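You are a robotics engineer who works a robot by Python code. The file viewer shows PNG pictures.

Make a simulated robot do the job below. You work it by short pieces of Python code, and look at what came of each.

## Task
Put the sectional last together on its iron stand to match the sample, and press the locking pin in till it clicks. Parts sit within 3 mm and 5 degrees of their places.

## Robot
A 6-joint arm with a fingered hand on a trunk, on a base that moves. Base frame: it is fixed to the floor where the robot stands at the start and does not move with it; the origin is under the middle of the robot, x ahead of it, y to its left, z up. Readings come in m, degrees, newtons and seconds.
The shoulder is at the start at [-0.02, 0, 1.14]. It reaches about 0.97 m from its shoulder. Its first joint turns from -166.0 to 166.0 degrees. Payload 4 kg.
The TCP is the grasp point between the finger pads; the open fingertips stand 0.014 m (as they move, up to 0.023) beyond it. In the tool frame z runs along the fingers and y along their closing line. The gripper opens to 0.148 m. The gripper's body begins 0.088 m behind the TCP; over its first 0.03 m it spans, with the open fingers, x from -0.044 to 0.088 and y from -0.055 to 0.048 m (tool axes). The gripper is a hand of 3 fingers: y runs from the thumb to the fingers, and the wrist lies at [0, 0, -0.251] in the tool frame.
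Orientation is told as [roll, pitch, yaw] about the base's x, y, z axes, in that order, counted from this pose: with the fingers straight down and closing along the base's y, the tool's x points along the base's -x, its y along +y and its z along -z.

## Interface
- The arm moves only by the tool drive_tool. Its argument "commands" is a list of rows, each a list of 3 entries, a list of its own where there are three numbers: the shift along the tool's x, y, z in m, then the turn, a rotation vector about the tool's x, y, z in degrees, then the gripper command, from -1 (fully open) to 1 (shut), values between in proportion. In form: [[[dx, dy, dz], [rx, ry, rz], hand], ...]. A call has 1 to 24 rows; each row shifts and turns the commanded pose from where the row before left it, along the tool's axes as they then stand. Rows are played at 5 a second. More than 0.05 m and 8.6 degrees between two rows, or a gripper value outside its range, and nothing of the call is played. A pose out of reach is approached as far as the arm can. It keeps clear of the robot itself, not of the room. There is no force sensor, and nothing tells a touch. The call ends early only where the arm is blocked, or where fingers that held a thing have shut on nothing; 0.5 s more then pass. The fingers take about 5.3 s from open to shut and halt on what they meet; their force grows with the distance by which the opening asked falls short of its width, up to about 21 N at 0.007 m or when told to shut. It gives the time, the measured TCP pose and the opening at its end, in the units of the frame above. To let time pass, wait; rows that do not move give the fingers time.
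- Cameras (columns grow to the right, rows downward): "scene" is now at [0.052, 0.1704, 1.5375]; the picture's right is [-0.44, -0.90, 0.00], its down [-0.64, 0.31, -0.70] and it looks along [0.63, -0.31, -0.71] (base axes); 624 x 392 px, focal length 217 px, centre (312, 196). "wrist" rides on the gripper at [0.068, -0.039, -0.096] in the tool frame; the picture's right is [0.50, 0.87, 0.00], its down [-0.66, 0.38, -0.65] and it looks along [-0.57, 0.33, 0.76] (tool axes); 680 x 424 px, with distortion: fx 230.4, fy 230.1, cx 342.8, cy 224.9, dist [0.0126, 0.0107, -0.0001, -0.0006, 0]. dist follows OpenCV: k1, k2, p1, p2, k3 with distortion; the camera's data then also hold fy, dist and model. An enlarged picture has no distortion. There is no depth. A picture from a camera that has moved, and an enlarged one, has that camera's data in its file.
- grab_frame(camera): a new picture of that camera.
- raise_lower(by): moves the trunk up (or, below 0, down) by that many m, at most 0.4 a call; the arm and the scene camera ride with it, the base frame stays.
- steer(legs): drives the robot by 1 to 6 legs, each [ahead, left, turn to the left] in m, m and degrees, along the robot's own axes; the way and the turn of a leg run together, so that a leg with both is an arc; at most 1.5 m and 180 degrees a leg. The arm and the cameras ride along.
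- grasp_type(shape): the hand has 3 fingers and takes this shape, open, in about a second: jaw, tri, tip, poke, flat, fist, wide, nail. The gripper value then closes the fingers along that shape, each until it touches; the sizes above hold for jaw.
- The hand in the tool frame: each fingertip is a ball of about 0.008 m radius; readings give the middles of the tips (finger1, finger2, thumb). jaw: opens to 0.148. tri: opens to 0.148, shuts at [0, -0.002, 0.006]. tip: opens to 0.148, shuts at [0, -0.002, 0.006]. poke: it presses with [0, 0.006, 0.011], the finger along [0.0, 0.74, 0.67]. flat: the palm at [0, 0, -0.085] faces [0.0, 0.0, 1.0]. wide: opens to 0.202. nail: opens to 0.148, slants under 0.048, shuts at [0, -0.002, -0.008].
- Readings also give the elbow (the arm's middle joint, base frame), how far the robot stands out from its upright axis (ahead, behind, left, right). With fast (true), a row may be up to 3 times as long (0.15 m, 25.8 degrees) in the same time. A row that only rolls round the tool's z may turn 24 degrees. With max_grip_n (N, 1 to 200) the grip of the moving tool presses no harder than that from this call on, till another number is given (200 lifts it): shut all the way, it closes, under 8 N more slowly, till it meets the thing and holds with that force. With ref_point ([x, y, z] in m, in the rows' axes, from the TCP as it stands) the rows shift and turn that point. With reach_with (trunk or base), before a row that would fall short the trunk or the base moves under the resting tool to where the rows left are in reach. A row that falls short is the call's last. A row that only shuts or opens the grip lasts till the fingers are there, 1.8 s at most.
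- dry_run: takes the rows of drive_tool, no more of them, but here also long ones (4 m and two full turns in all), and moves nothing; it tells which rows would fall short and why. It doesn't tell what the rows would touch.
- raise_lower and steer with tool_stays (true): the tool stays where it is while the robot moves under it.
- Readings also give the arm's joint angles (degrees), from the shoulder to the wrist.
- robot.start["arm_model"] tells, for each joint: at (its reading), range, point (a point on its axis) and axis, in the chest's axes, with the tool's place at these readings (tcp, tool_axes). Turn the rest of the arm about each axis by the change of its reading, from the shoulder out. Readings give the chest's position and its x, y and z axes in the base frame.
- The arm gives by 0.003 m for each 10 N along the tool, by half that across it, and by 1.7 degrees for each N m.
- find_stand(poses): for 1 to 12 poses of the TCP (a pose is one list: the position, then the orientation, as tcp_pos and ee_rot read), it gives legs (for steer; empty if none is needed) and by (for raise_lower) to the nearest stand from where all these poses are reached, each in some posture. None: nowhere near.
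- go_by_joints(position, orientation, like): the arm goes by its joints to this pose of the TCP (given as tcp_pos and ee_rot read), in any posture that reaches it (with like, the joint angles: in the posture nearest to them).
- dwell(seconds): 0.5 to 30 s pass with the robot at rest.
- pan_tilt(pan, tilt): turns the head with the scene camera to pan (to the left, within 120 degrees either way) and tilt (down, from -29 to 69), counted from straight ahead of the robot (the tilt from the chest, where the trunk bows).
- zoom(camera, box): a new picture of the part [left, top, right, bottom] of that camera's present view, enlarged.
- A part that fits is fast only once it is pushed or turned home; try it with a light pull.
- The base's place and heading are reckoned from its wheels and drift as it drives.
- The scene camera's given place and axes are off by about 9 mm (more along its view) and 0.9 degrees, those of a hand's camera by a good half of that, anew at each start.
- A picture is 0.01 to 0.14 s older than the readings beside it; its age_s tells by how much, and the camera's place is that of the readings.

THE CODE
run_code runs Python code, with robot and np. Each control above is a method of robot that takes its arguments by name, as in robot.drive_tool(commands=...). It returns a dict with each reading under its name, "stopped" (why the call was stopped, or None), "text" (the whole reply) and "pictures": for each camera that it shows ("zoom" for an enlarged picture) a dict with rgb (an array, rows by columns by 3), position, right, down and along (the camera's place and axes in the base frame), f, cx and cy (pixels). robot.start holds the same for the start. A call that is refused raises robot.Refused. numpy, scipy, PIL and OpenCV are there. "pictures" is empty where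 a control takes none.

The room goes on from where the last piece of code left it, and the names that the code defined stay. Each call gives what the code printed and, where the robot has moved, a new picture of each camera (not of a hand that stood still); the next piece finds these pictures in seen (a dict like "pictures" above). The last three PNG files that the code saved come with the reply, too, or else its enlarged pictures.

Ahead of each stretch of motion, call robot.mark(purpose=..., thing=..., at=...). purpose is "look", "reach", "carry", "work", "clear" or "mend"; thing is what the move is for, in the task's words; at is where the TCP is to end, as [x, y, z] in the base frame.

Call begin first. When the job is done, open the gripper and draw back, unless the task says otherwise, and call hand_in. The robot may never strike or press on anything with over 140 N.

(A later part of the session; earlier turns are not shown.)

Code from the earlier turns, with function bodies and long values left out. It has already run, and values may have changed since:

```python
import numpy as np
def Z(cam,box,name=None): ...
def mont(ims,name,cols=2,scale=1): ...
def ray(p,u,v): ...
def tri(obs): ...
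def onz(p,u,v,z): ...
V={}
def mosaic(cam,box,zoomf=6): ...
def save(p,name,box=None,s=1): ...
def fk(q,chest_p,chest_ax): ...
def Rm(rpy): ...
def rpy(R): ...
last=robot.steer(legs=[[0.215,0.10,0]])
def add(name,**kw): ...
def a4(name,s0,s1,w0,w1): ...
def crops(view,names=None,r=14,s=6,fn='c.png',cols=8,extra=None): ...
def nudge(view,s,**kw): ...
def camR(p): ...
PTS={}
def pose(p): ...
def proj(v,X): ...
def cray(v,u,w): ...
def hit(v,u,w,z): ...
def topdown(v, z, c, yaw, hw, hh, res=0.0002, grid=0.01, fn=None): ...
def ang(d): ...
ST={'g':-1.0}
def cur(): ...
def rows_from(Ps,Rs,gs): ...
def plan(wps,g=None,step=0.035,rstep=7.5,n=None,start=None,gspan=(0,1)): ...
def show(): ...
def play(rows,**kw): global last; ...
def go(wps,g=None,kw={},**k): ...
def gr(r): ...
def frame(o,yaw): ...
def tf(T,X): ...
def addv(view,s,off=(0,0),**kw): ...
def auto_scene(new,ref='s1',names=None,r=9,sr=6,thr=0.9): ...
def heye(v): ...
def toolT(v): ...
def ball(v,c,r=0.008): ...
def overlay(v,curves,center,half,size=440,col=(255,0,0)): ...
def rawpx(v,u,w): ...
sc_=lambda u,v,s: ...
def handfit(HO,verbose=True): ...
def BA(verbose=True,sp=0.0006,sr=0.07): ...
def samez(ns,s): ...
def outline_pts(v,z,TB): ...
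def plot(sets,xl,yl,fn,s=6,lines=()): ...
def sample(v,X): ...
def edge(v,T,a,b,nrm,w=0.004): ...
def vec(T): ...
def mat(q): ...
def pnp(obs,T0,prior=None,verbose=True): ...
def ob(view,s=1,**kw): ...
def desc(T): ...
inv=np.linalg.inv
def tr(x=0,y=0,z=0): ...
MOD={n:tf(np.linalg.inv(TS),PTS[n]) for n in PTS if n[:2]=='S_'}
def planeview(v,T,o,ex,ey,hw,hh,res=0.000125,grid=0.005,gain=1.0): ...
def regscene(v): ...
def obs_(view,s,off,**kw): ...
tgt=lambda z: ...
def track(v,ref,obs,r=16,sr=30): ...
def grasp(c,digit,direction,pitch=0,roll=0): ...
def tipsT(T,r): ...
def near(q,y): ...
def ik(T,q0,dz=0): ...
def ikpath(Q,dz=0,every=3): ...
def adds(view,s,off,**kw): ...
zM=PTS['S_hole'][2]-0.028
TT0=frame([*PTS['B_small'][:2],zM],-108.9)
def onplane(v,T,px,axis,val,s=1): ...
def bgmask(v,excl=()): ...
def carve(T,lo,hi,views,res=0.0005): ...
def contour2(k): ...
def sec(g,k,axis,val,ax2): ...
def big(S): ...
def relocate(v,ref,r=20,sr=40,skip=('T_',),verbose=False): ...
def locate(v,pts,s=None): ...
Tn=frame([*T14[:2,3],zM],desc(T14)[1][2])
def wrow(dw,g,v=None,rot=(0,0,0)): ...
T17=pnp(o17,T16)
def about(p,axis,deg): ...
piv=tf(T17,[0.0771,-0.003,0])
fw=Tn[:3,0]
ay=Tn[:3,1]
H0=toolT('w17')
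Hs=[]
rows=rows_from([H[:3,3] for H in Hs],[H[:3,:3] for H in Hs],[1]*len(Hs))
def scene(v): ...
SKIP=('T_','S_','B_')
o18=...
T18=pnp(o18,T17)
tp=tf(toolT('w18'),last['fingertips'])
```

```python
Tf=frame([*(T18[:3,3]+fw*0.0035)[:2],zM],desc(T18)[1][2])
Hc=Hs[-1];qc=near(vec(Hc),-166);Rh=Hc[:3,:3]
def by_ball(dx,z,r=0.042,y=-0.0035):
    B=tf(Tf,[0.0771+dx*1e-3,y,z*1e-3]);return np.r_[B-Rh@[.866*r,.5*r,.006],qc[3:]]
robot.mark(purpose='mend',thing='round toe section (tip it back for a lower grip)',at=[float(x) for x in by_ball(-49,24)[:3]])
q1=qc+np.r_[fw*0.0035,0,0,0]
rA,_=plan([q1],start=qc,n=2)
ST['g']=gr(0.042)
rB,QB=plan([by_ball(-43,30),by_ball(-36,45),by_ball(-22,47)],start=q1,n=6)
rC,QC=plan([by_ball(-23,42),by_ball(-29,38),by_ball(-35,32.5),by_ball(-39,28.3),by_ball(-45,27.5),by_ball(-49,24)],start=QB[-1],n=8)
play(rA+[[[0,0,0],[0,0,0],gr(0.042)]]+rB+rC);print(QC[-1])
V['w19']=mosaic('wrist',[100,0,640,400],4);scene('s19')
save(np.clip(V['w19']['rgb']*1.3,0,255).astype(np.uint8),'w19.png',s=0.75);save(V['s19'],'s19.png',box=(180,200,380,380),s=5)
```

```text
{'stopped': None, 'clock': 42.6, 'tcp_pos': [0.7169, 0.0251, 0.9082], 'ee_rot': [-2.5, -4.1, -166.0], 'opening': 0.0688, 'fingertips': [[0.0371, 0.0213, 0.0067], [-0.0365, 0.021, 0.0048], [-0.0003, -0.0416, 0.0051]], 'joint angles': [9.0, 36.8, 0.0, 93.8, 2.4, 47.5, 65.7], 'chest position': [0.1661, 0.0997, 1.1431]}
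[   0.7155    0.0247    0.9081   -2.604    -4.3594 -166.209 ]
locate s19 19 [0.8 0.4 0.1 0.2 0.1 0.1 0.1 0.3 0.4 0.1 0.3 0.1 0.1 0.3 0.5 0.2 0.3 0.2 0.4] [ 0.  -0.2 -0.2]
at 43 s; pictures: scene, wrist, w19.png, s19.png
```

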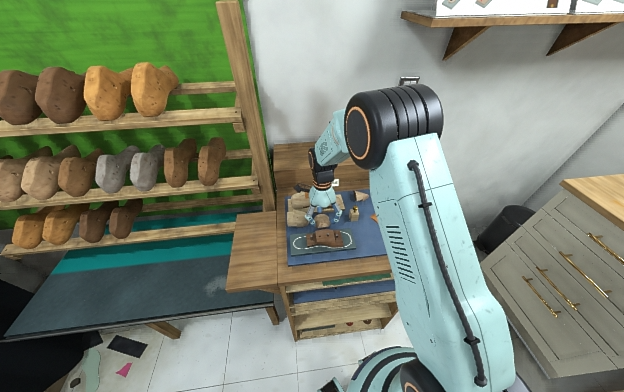

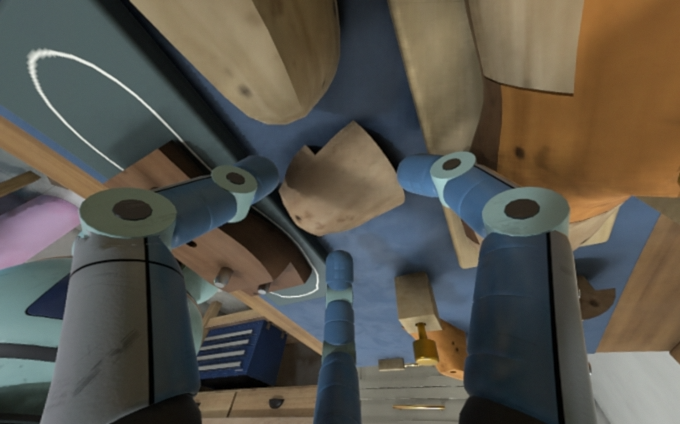

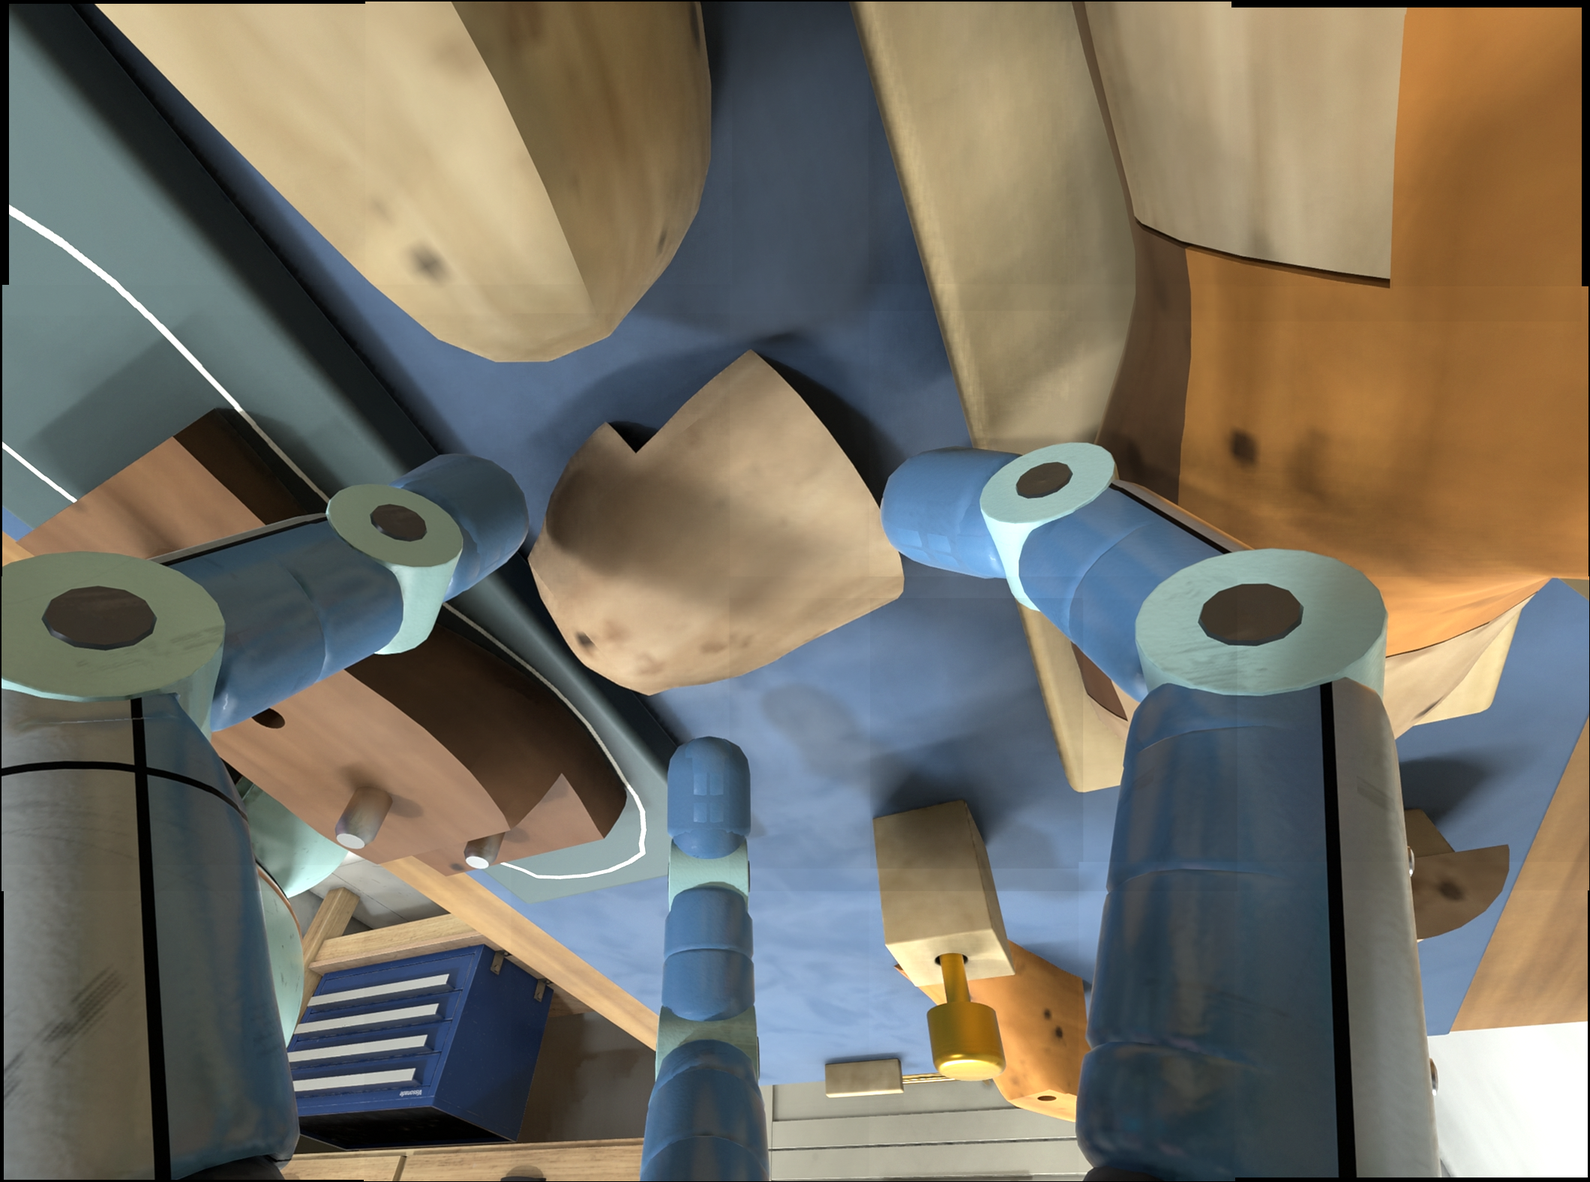

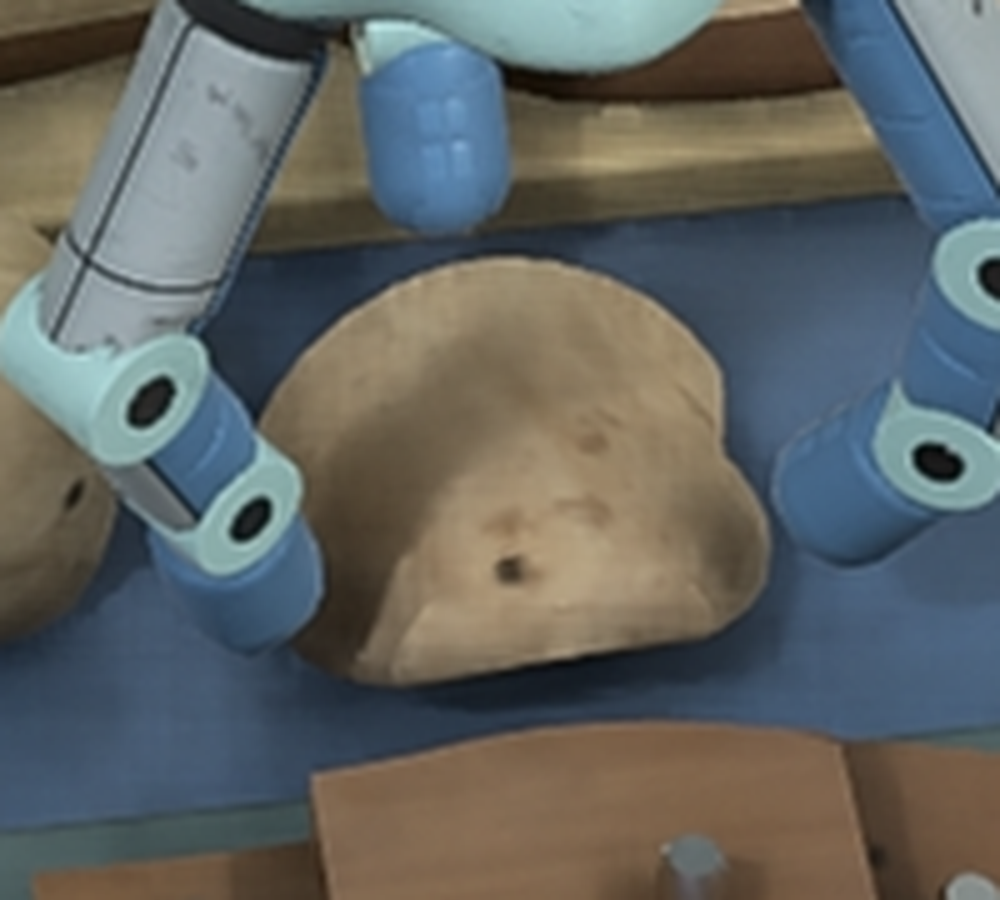

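```python
locate('w19',dict(H_k5=(428,262),M_knot=(1242,446),M_c3=(1135,218),M_c5=(1390,283),O_cL=(643,853),A_pI=(350,841),A_pT=(478,862),box_NL=(886,947),box_NR=(912,988),P_top=(972,1069),A_hole=(269,718)),0.75)
print(vec(toolT('w19')))
o19=ob('w19',.75,T_bR=(751,350),T_iR=(636,453),T_uR=(608,422),T_knot=(585,640))+obs_('s19',5,(180,200),T_knot=(510,569),T_iL=(723,446))
T19=pnp(o19,about(tf(Tf,[0.0771,0,0]),Tf[:3,1],-29)@Tf);print(desc(inv(Tf)@T19))
print('tips in toe',tf(inv(T19)@toolT('w19'),last['fingertips'])*1e3)
print({n:(tf(inv(TT0)@T19,MOD[n])*1e3).round(1).tolist() for n in('T_bR','T_bL','T_uR','T_knot')})
print('tips',tf(inv(TT0)@toolT('w19'),last['fingertips'])*1e3)
GT=grasp([0.0772,-0.0038,0.0133],'f1',180,pitch=25)
print('closed, toe frame',tipsT(GT,0.037)*1e3);print('open, table',tf(inv(TT0),tipsT(T19@GT,0.042))*1e3);print(near(vec(T19@GT),-166))
```

```text
locate w19 11 [1.  2.8 1.6 0.6 1.5 0.6 1.1 1.1 2.4 0.4 4.4] [-0.3 -0.5 -0.2]
[   0.7149    0.0248    0.908    -2.4664   -4.1575 -166.1293]
pnp res [2.7 0.7 2.  1.4 1.1 0.8]
(array([  7.27,  -1.97, -35.31]), array([  0.44, -27.91,   1.46]))
tips in toe [[ 45.6949  -1.8106  42.2145]
 [106.0305  32.8674  18.1788]
 [104.215  -39.4128  19.4284]]
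{'T_bR': [-23.8, 106.5, 0.4], 'T_bL': [38.0, 111.6, 2.0], 'T_uR': [-23.6, 76.0, 0.7], 'T_knot': [2.1, 59.9, 29.4]}
tips [[  4.6569 125.7636  23.3695]
 [ 44.1318  64.0389  30.6115]
 [-28.1037  60.6837  30.375 ]]
closed, toe frame [[ 43.6673  -3.7995  28.9365]
 [ 93.966   28.2425   5.4819]
 [ 93.9667 -35.8429   5.4816]]
open, table [[  2.7179 126.1854  10.4199]
 [ 43.7811  66.2387  13.8694]
 [-28.7489  60.6642  13.3755]]
[   0.716     0.0253    0.8929   -1.1207   -2.718  -164.4891]
at 43 s; pictures: none, as the robot has not moved
```

```python
GT=grasp([0.0772,-0.0036,0.0131],'f1',180,pitch=24.3)
q0=near(vec(toolT('w19')),-166);qg=near(vec(T19@GT),-166)
robot.mark(purpose='reach',thing='round toe section',at=[float(x) for x in qg[:3]])
m=q0*0.65+qg*0.35;m[:3]-=fw*0.0015
go([m,qg],start=q0,n=4)
play([[[0,0,0],[0,0,0],1]],max_grip_n=5)
V['w20']=mosaic('wrist',[100,0,640,400],4);scene('s20')
save(np.clip(V['w20']['rgb']*1.3,0,255).astype(np.uint8),'w20.png',s=0.75);save(V['s20'],'s20.png',box=(180,200,380,380),s=5)
```

```text
{'stopped': None, 'clock': 43.9, 'tcp_pos': [0.7168, 0.0244, 0.8929], 'ee_rot': [-1.7, -3.1, -164.6], 'opening': 0.0679, 'fingertips': [[0.0351, 0.02, 0.006], [-0.0365, 0.021, 0.0048], [-0.0003, -0.0416, 0.0051]], 'joint angles': [8.7, 37.7, 0.0, 94.9, 1.8, 44.2, 65.0], 'chest position': [0.1659, 0.0997, 1.1431]}
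{'stopped': None, 'clock': 45.2, 'tcp_pos': [0.7164, 0.0244, 0.8927], 'ee_rot': [-1.8, -3.2, -164.7], 'opening': 0.0535, 'fingertips': [[0.0263, 0.0157, 0.0032], [-0.03, 0.0169, 0.0045], [0.0001, -0.0345, 0.0054]], 'joint angles': [8.7, 37.8, 0.0, 94.8, 1.8, 44.4, 65.0], 'chest position': [0.1658, 0.0997, 1.1431]}
locate s20 19 [0.7 0.4 0.3 0.1 0.  0.1 0.2 0.3 0.8 0.3 0.4 0.9 0.1 0.2 0.4 0.3 0.4 0.2 0.4] [ 0.1 -0.2 -0.3]
at 45 s; pictures: scene, wrist, w20.png, s20.png
```

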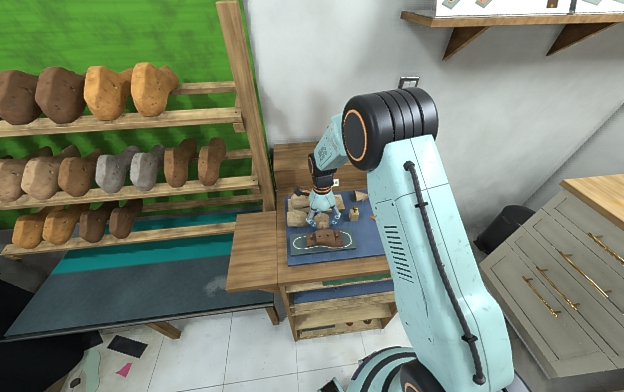

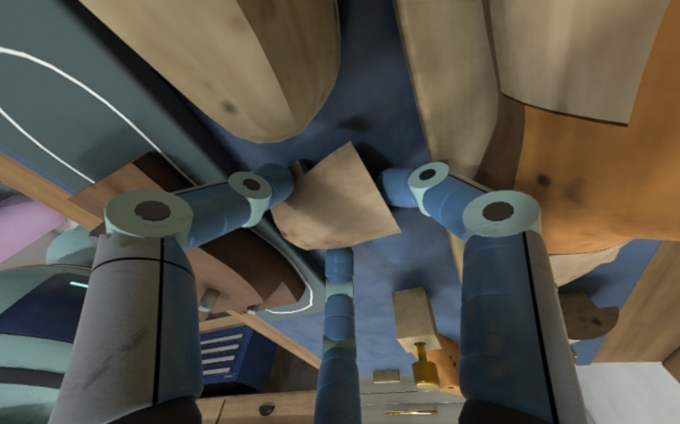

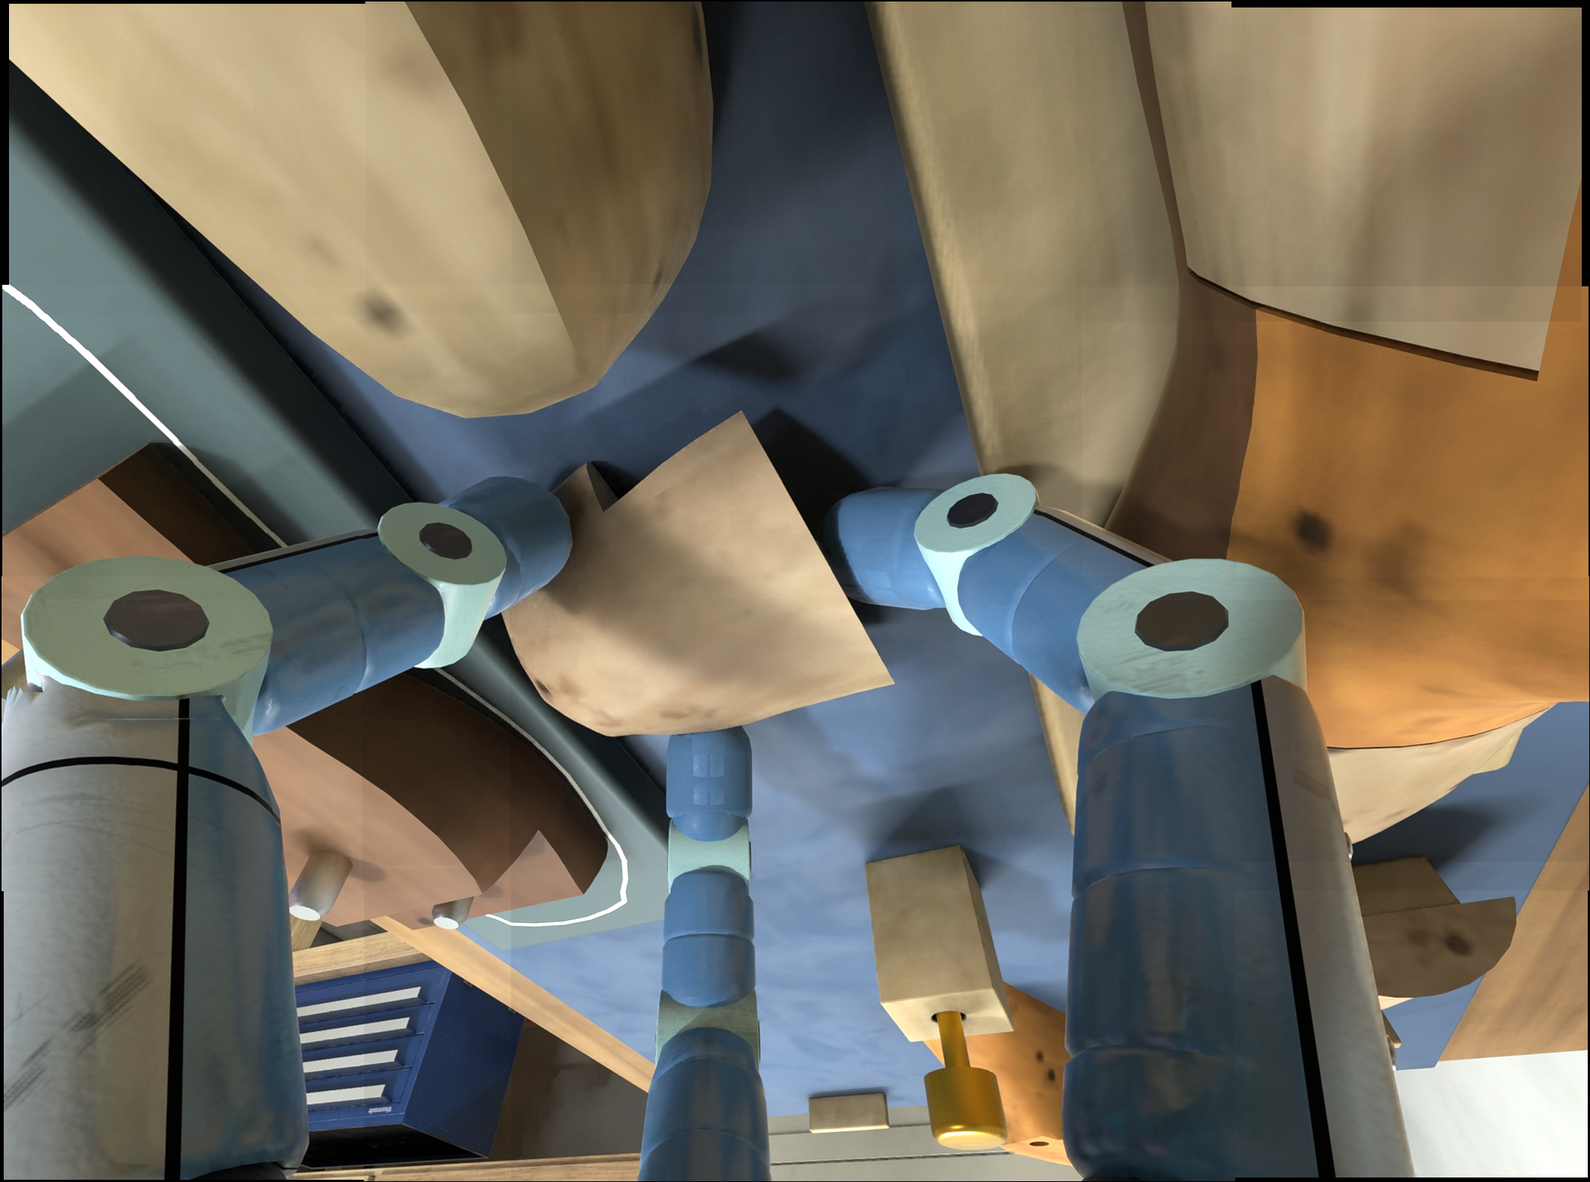

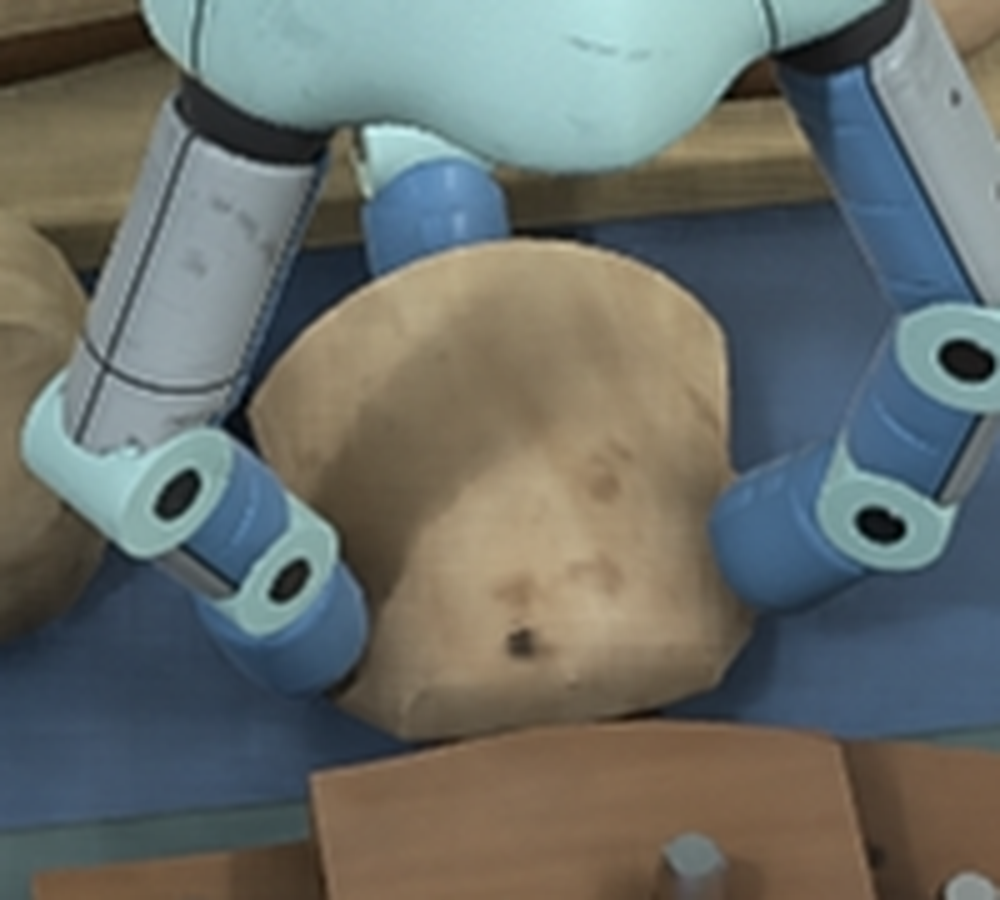

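```python
locate('w20',dict(H_k5=(381,312),M_knot=(1312,530),M_c3=(1187,270),M_c5=(1538,376),O_cL=(626,901),A_pI=(305,913),A_pT=(446,923),box_NL=(881,1003),box_NR=(907,1043),P_top=(972,1141)),0.75)
print(vec(toolT('w20')),qg)
o20=ob('w20',.75,T_bR=(742,410),T_iR=(604,512),T_uR=(588,461),T_knot=(543,686))+obs_('s20',5,(180,200),T_knot=(520,643),T_bR=(247,409))
T20=pnp(o20,T19);print(desc(inv(Tf)@T20))
print('tips in toe',tf(inv(T20)@toolT('w20'),last['fingertips'])*1e3)
print({n:(tf(inv(TT0)@T20,MOD[n])*1e3).round(1).tolist() for n in('T_bR','T_bL','T_uR','T_knot')})
print('tips',tf(inv(TT0)@toolT('w20'),last['fingertips'])*1e3)
```

```text
locate w20 10 [0.8 1.9 1.2 0.9 1.4 1.  0.6 0.2 2.  1.1] [-0.7  0.   0.2]
[   0.7157    0.0252    0.8934   -1.7153   -3.325  -164.7762] [   0.716     0.0252    0.8928   -1.4715   -3.3241 -164.4753]
pnp res [2.1 2.8 2.1 1.2 1.1 1.5]
(array([  0.98,  -2.8 , -18.72]), array([ -2.37, -13.77,   1.35]))
tips in toe [[ 44.6086  -3.3537  22.4376]
 [ 91.8252  26.2002  14.0724]
 [ 91.2609 -33.2677  10.6041]]
{'T_bR': [-23.8, 105.7, 8.2], 'T_bL': [38.2, 109.5, 6.9], 'T_uR': [-24.3, 76.0, 1.2], 'T_knot': [2.6, 53.2, 23.5]}
tips [[  4.4367 114.6954  13.8119]
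 [ 36.9711  68.7541  15.7442]
 [-22.4604  64.8237  14.6363]]
at 45 s; pictures: none, as the robot has not moved
```

```python
last=robot.dwell(seconds=1.0);show()
V['w21']=mosaic('wrist',[100,0,640,400],4);scene('s21')
t=track('w21','w20',[o for o in o20 if o[0]=='w20']+ob('w20',.75,H_k5=(381,312),M_knot=(1312,530),A_pI=(305,913),thDIP=(446,540),f1DIP=(972,510)),r=20,sr=50)
t2=track('s21','s20',[o for o in o20 if o[0]=='s20'],r=8,sr=12)
try:
    import mujoco;print('mujoco here')
except Exception as e: print(e)
import shutil;print(shutil.which('gcc'),shutil.which('cc'))
```

```text
{'stopped': None, 'clock': 46.2, 'tcp_pos': [0.7164, 0.0243, 0.8928], 'ee_rot': [-1.8, -3.3, -164.7], 'opening': 0.0535, 'fingertips': [[0.0263, 0.0157, 0.0032], [-0.0293, 0.0171, 0.0057], [0.0001, -0.0345, 0.0054]], 'joint angles': [8.7, 37.8, 0.0, 94.8, 1.7, 44.5, 65.1], 'chest position': [0.1658, 0.0997, 1.1431]}
locate s21 18 [0.6 0.5 0.4 0.2 0.  0.  0.3 0.3 0.5 0.3 0.4 1.1 0.2 0.4 0.3 0.5 0.2 0.4] [ 0.2 -0.2 -0.5]
T_bR [-0.9  0.1]; T_iR [-0.8 -1. ]; T_uR [ 0.2 -1.6]; T_knot [ 0.2 -3.2]; H_k5 [ 1.8 -2. ]; M_knot [-0.2 -2.3]; A_pI [ 1.6 -2.2]; thDIP [ 1.5 -0.2]; f1DIP [-2.2  0.9]; 
T_knot [0.1 0.9]; T_bR [ 0.  -0.4]; 
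mujoco here
None None
at 46 s; pictures: scene, wrist, 466_zoom.png, 467_zoom.png, 468_zoom.png
```

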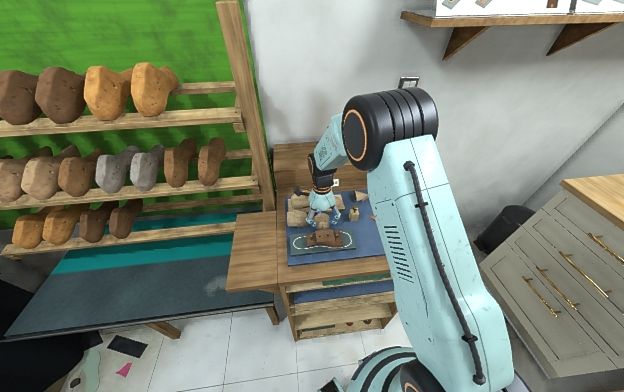

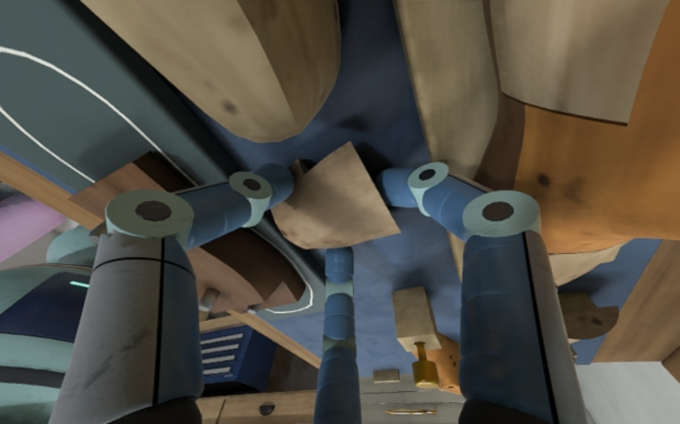

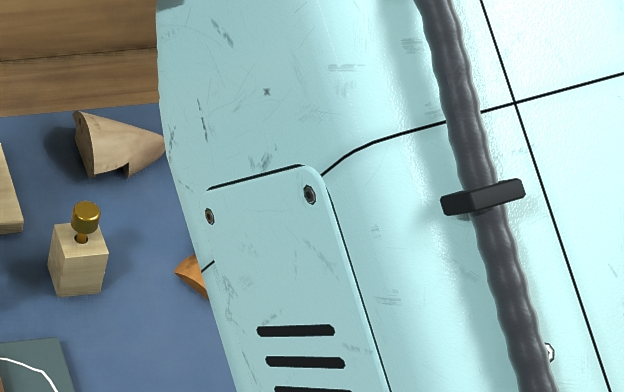

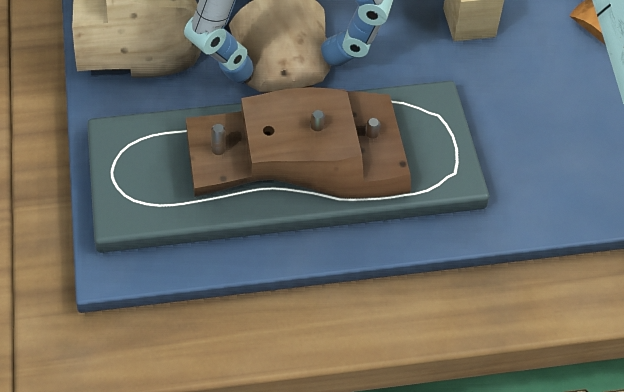

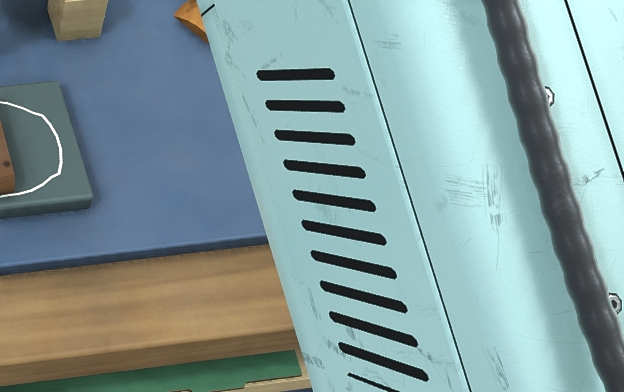

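```python
q0=ST['cmd'].copy()
G1=grasp([0.0772,-0.0036,0.0131],'f1',180,pitch=29.2);H1=T19@G1
tp=tf(inv(TT0),tipsT(H1,0.040));H1[2,3]+=0.0100-tp[1:,2].mean()
fw=frame([0,0,0],desc(T19)[1][2])[:3,0]
H2=tr(*(-fw*0.004))@H1
print(tf(inv(TT0),tipsT(H2,0.040))*1e3);print(tf(inv(T19),tipsT(H1,0.0375))*1e3)
q1=near(vec(H1),-166);q2=near(vec(H2),-166)
robot.mark(purpose='mend',thing='round toe section (grip anew, under its widest line)',at=[float(x) for x in q2[:3]])
ST['g']=gr(0.042);rA,_=plan([q1],start=q0,n=3)
rB,_=plan([q2],start=q1,n=2,g=gr(0.040),gspan=(0,0.4))
play([[[0,0,0],[0,0,0],gr(0.042)]]+rA+rB+[[[0,0,0],[0,0,0],1]],max_grip_n=2);ST['cmd']=q2
V['w22']=mosaic('wrist',[100,0,640,400],4);scene('s22')
save(np.clip(V['w22']['rgb']*1.3,0,255).astype(np.uint8),'w22.png',s=0.75);save(V['s22'],'s22.png',box=(180,200,380,380),s=5)
```

```text
[[  2.7627 128.1452  11.3465]
 [ 41.905   70.9931  10.2352]
 [-27.1712  65.6841   9.7648]]
[[ 43.5623  -3.6126  29.6883]
 [ 92.6627  28.8624   2.247 ]
 [ 92.6635 -36.0891   2.2466]]
{'stopped': None, 'clock': 49.7, 'tcp_pos': [0.7214, 0.0233, 0.8901], 'ee_rot': [0.8, 0.8, -164.7], 'opening': 0.0539, 'fingertips': [[0.0189, 0.0101, 0.0053], [-0.0326, 0.019, 0.0051], [-0.0007, -0.0399, 0.0065]], 'joint angles': [8.4, 36.1, 0.0, 98.8, 0.9, 37.4, 65.9], 'chest position': [0.166, 0.0997, 1.1431]}
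locate s22 19 [0.9 0.4 0.3 0.1 0.3 0.1 0.2 0.2 0.7 0.1 1.1 0.6 0.1 0.3 0.5 0.2 0.3 0.2 0.5] [ 0.1 -0.2 -0.3]
at 50 s; pictures: scene, wrist, w22.png, s22.png
```

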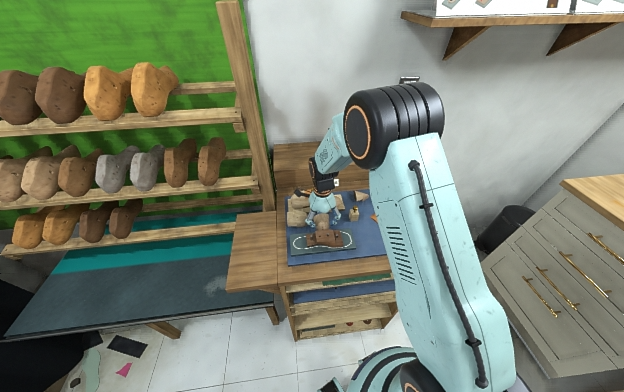

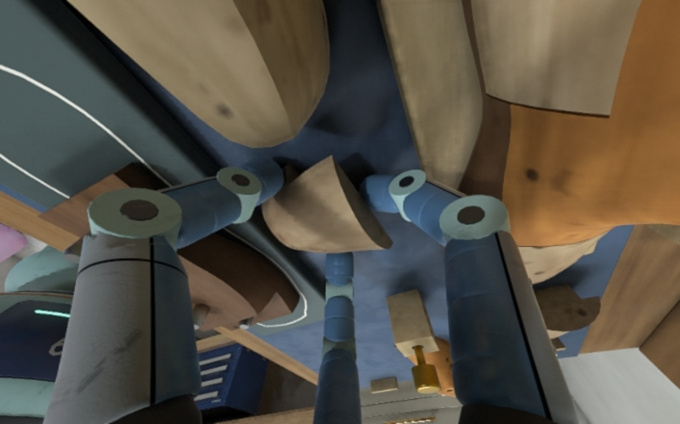

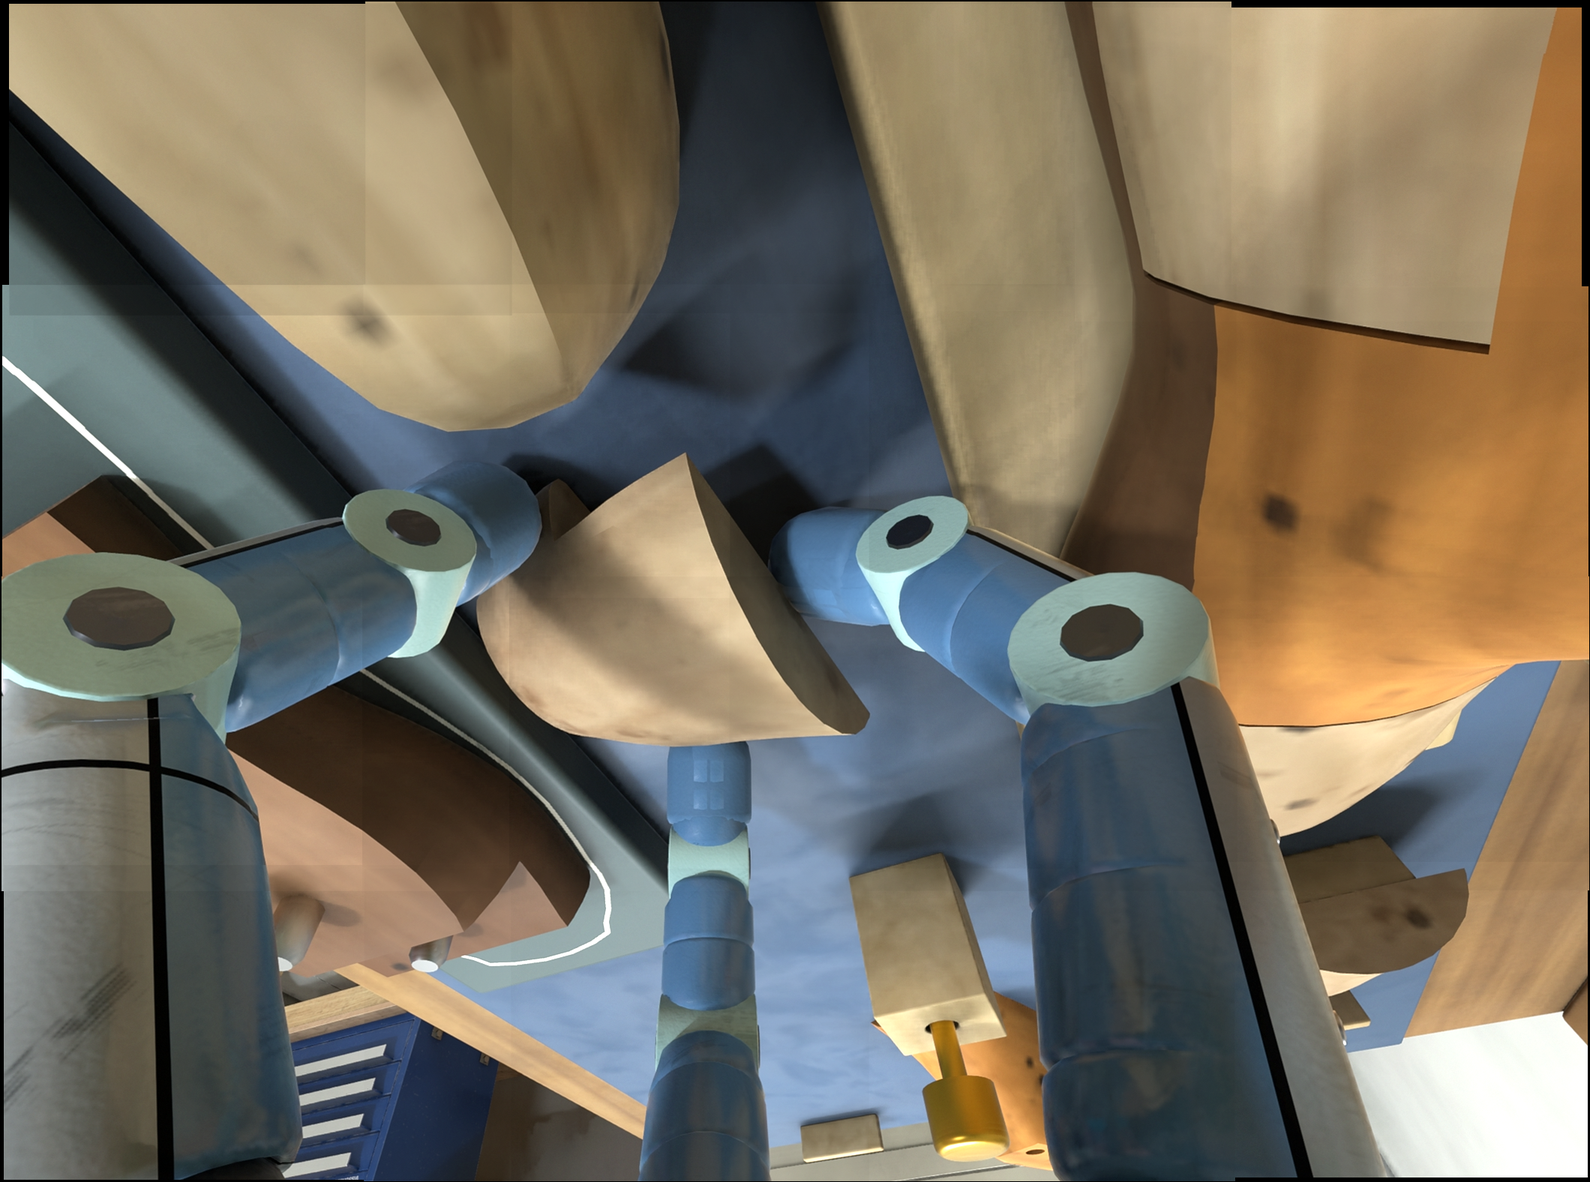

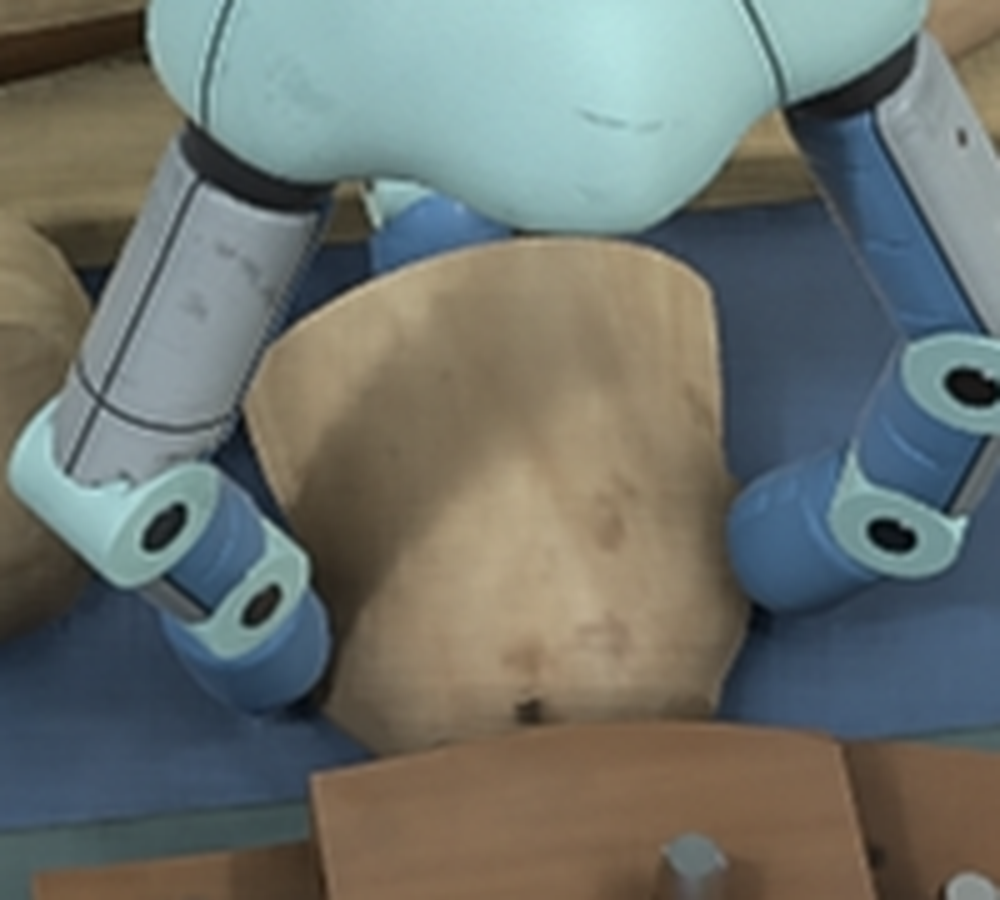

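```python
locate('w22',dict(H_k5=(366,322),M_knot=(1280,513),M_c3=(1143,273),M_c5=(1490,350),O_cL=(608,932),A_pT=(425,966),box_NL=(879,1014),box_NR=(905,1055),P_top=(972,1153)),0.75)
print(vec(toolT('w22')),q2)
o22=ob('w22',.75,T_bR=(686,452),T_iR=(557,543),T_bL=(870,714))+obs_('s22',5,(180,200),T_knot=(528,711),T_bL=(712,288))
T22=pnp(o22,T20);print(desc(inv(Tf)@T22))
print('tips in toe',tf(inv(T22)@toolT('w22'),last['fingertips'])*1e3)
print({n:(tf(inv(TT0)@T22,MOD[n])*1e3).round(1).tolist() for n in('T_bR','T_bL','T_uR','T_knot')})
print('tips',tf(inv(TT0)@toolT('w22'),last['fingertips'])*1e3)
tp=tf(toolT('w22'),last['fingertips'])
V['w22b']=mosaic('wrist',[230,130,420,290],6);V['w22b']['R'],V['w22b']['P']=pose('w22')
mont([np.clip(overlay(v,[ball(v,t)],t,0.018)*1.8,0,255).astype(np.uint8) for v in('w22b','s22') for t in tp],'m1.png',cols=3)
```

```text
locate w22 9 [1.6 0.4 1.1 1.1 1.1 0.5 2.  0.6 2.2] [-1.4  1.  -1.3]
[   0.7192    0.0238    0.891     0.8622    0.7195 -164.7763] [   0.7193    0.0243    0.8908    0.98      0.9191 -164.4935]
pnp res [4.4 6.2 0.5 2.9 0.5]
(array([-3.29, -6.5 , 10.34]), array([-0.28,  6.86,  3.83]))
tips in toe [[ 46.8926  -1.6622   6.9671]
 [ 88.1717  30.0306  11.7739]
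 [ 87.3426 -36.9221   9.4433]]
{'T_bR': [-25.4, 102.1, 18.5], 'T_bL': [36.3, 108.9, 19.4], 'T_uR': [-24.7, 76.9, 1.5], 'T_knot': [3.3, 48.8, 14.5]}
tips [[  4.0567 109.5617  11.6619]
 [ 40.3116  71.9189  11.3491]
 [-26.3345  65.322    9.4636]]
at 50 s; pictures: m1.png
```

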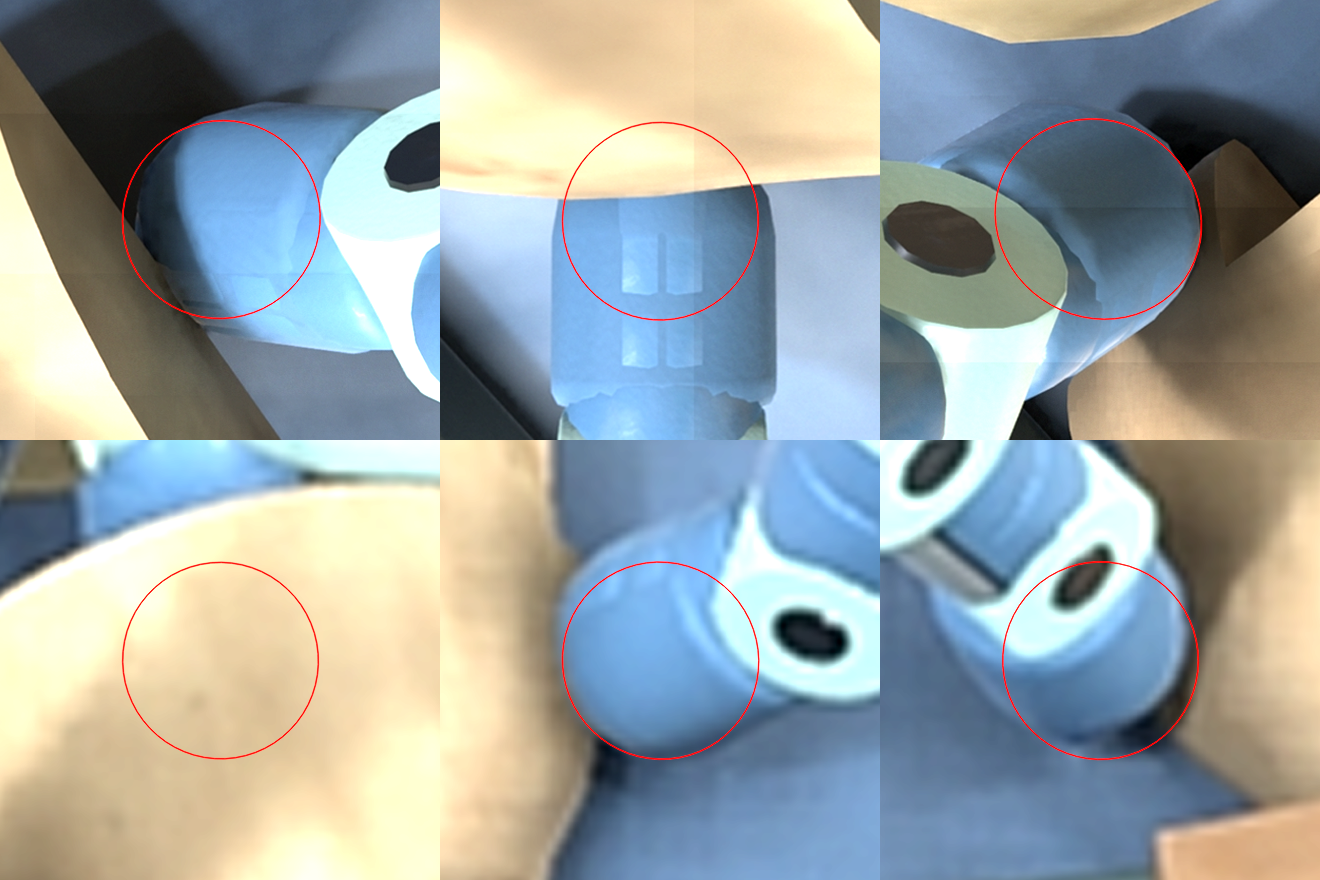

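```python
yH=(ang(PTS['H_tL']-PTS['H_tR'])+2*ang(PTS['H_fL']-PTS['H_fR']))/3-90
Th=frame([0,0,zM],yH);Th[:2,3]=(PTS['H_uL']-tf(Th,[-0.0462,0.0237,0]))[:2];print(yH)
for n in PTS:
    if n[:2]=='H_': print(n,(tf(inv(Th),PTS[n])*1e3).round(1),end=' | ')
GH=grasp([-0.0615,0.0005,0.0205],'f2',180)
qg=near(vec(Th@GH),-143);qh=qg+[0,0,0.058,0,0,0];print(qg)
q0=ST['cmd'].copy();q1=q0+np.r_[TT0[:3,0]*0.012+TT0[:3,1]*0.002,0,0,0]
robot.mark(purpose='clear',thing='round toe section (nudged aside for finger room)',at=[float(x) for x in q1[:3]])
ST['g']=gr(0.038);rA,_=plan([q1],start=q0,n=4)
play(rA+[[[0,0,0],[0,0,0],gr(0.047)]])
a=q1+[0,0,0.04,0,0,0];b=q1*0.7+qh*0.3;b[2]=0.965
robot.mark(purpose='reach',thing='heel section',at=[float(x) for x in qg[:3]])
go([a,b,qh],start=q1,g=gr(0.042),gspan=(0.4,0.9),step=0.022)
V['w23']=mosaic('wrist',[100,0,640,400],4);scene('s23')
save(V['w23'],'w23.png',s=0.75);save(V['s23'],'s23.png',box=(0,100,620,600),s=2)
```

```text
67.26653143716476
H_k1 [-50.4  13.6  53.8] | H_k2 [-43.   21.4  30.4] | H_k3 [-86.4  11.8  23. ] | H_k4 [-90.2   1.3  37.4] | H_k5 [-74.6   3.4  55.6] | H_tR [-35.8 -11.   69.5] | H_tL [-35.2  10.9  69.2] | H_fL [-14.4  18.5  51.7] | H_fR [-14.  -15.4  51.3] | H_bL [-13.5  23.1  14.4] | H_uL [-46.2  23.7  15.1] | [   0.7529    0.0958    0.9009    0.        0.     -142.7335]
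{'stopped': None, 'clock': 51.4, 'tcp_pos': [0.7189, 0.0106, 0.8915], 'ee_rot': [0.9, 0.9, -164.7], 'opening': 0.0778, 'fingertips': [[0.0397, 0.0229, 0.0056], [-0.0401, 0.023, 0.0062], [-0.0003, -0.048, 0.0054]], 'joint angles': [9.7, 36.1, 0.0, 98.9, 1.2, 37.2, 64.3], 'chest position': [0.1658, 0.0997, 1.1431]}
{'stopped': None, 'clock': 53.7, 'tcp_pos': [0.7538, 0.0945, 0.959], 'ee_rot': [-0.1, 0.1, -142.9], 'opening': 0.0687, 'fingertips': [[0.0362, 0.0214, 0.0057], [-0.0354, 0.0208, 0.0059], [-0.0008, -0.042, 0.0059]], 'joint angles': [0.9, 33.2, 0.0, 90.0, 0.4, 50.0, 52.0], 'chest position': [0.1658, 0.0996, 1.1431]}
locate s23 18 [ 2.5  3.2 20.3  9.2  7.9  0.4  2.7  2.8  3.9  4.  16.9 16.2 20.5  2.1  3.3 21.3  3.2  3.5] [ 5.3 -0.4 -0.5]
at 54 s; pictures: scene, wrist, w23.png, s23.png
```

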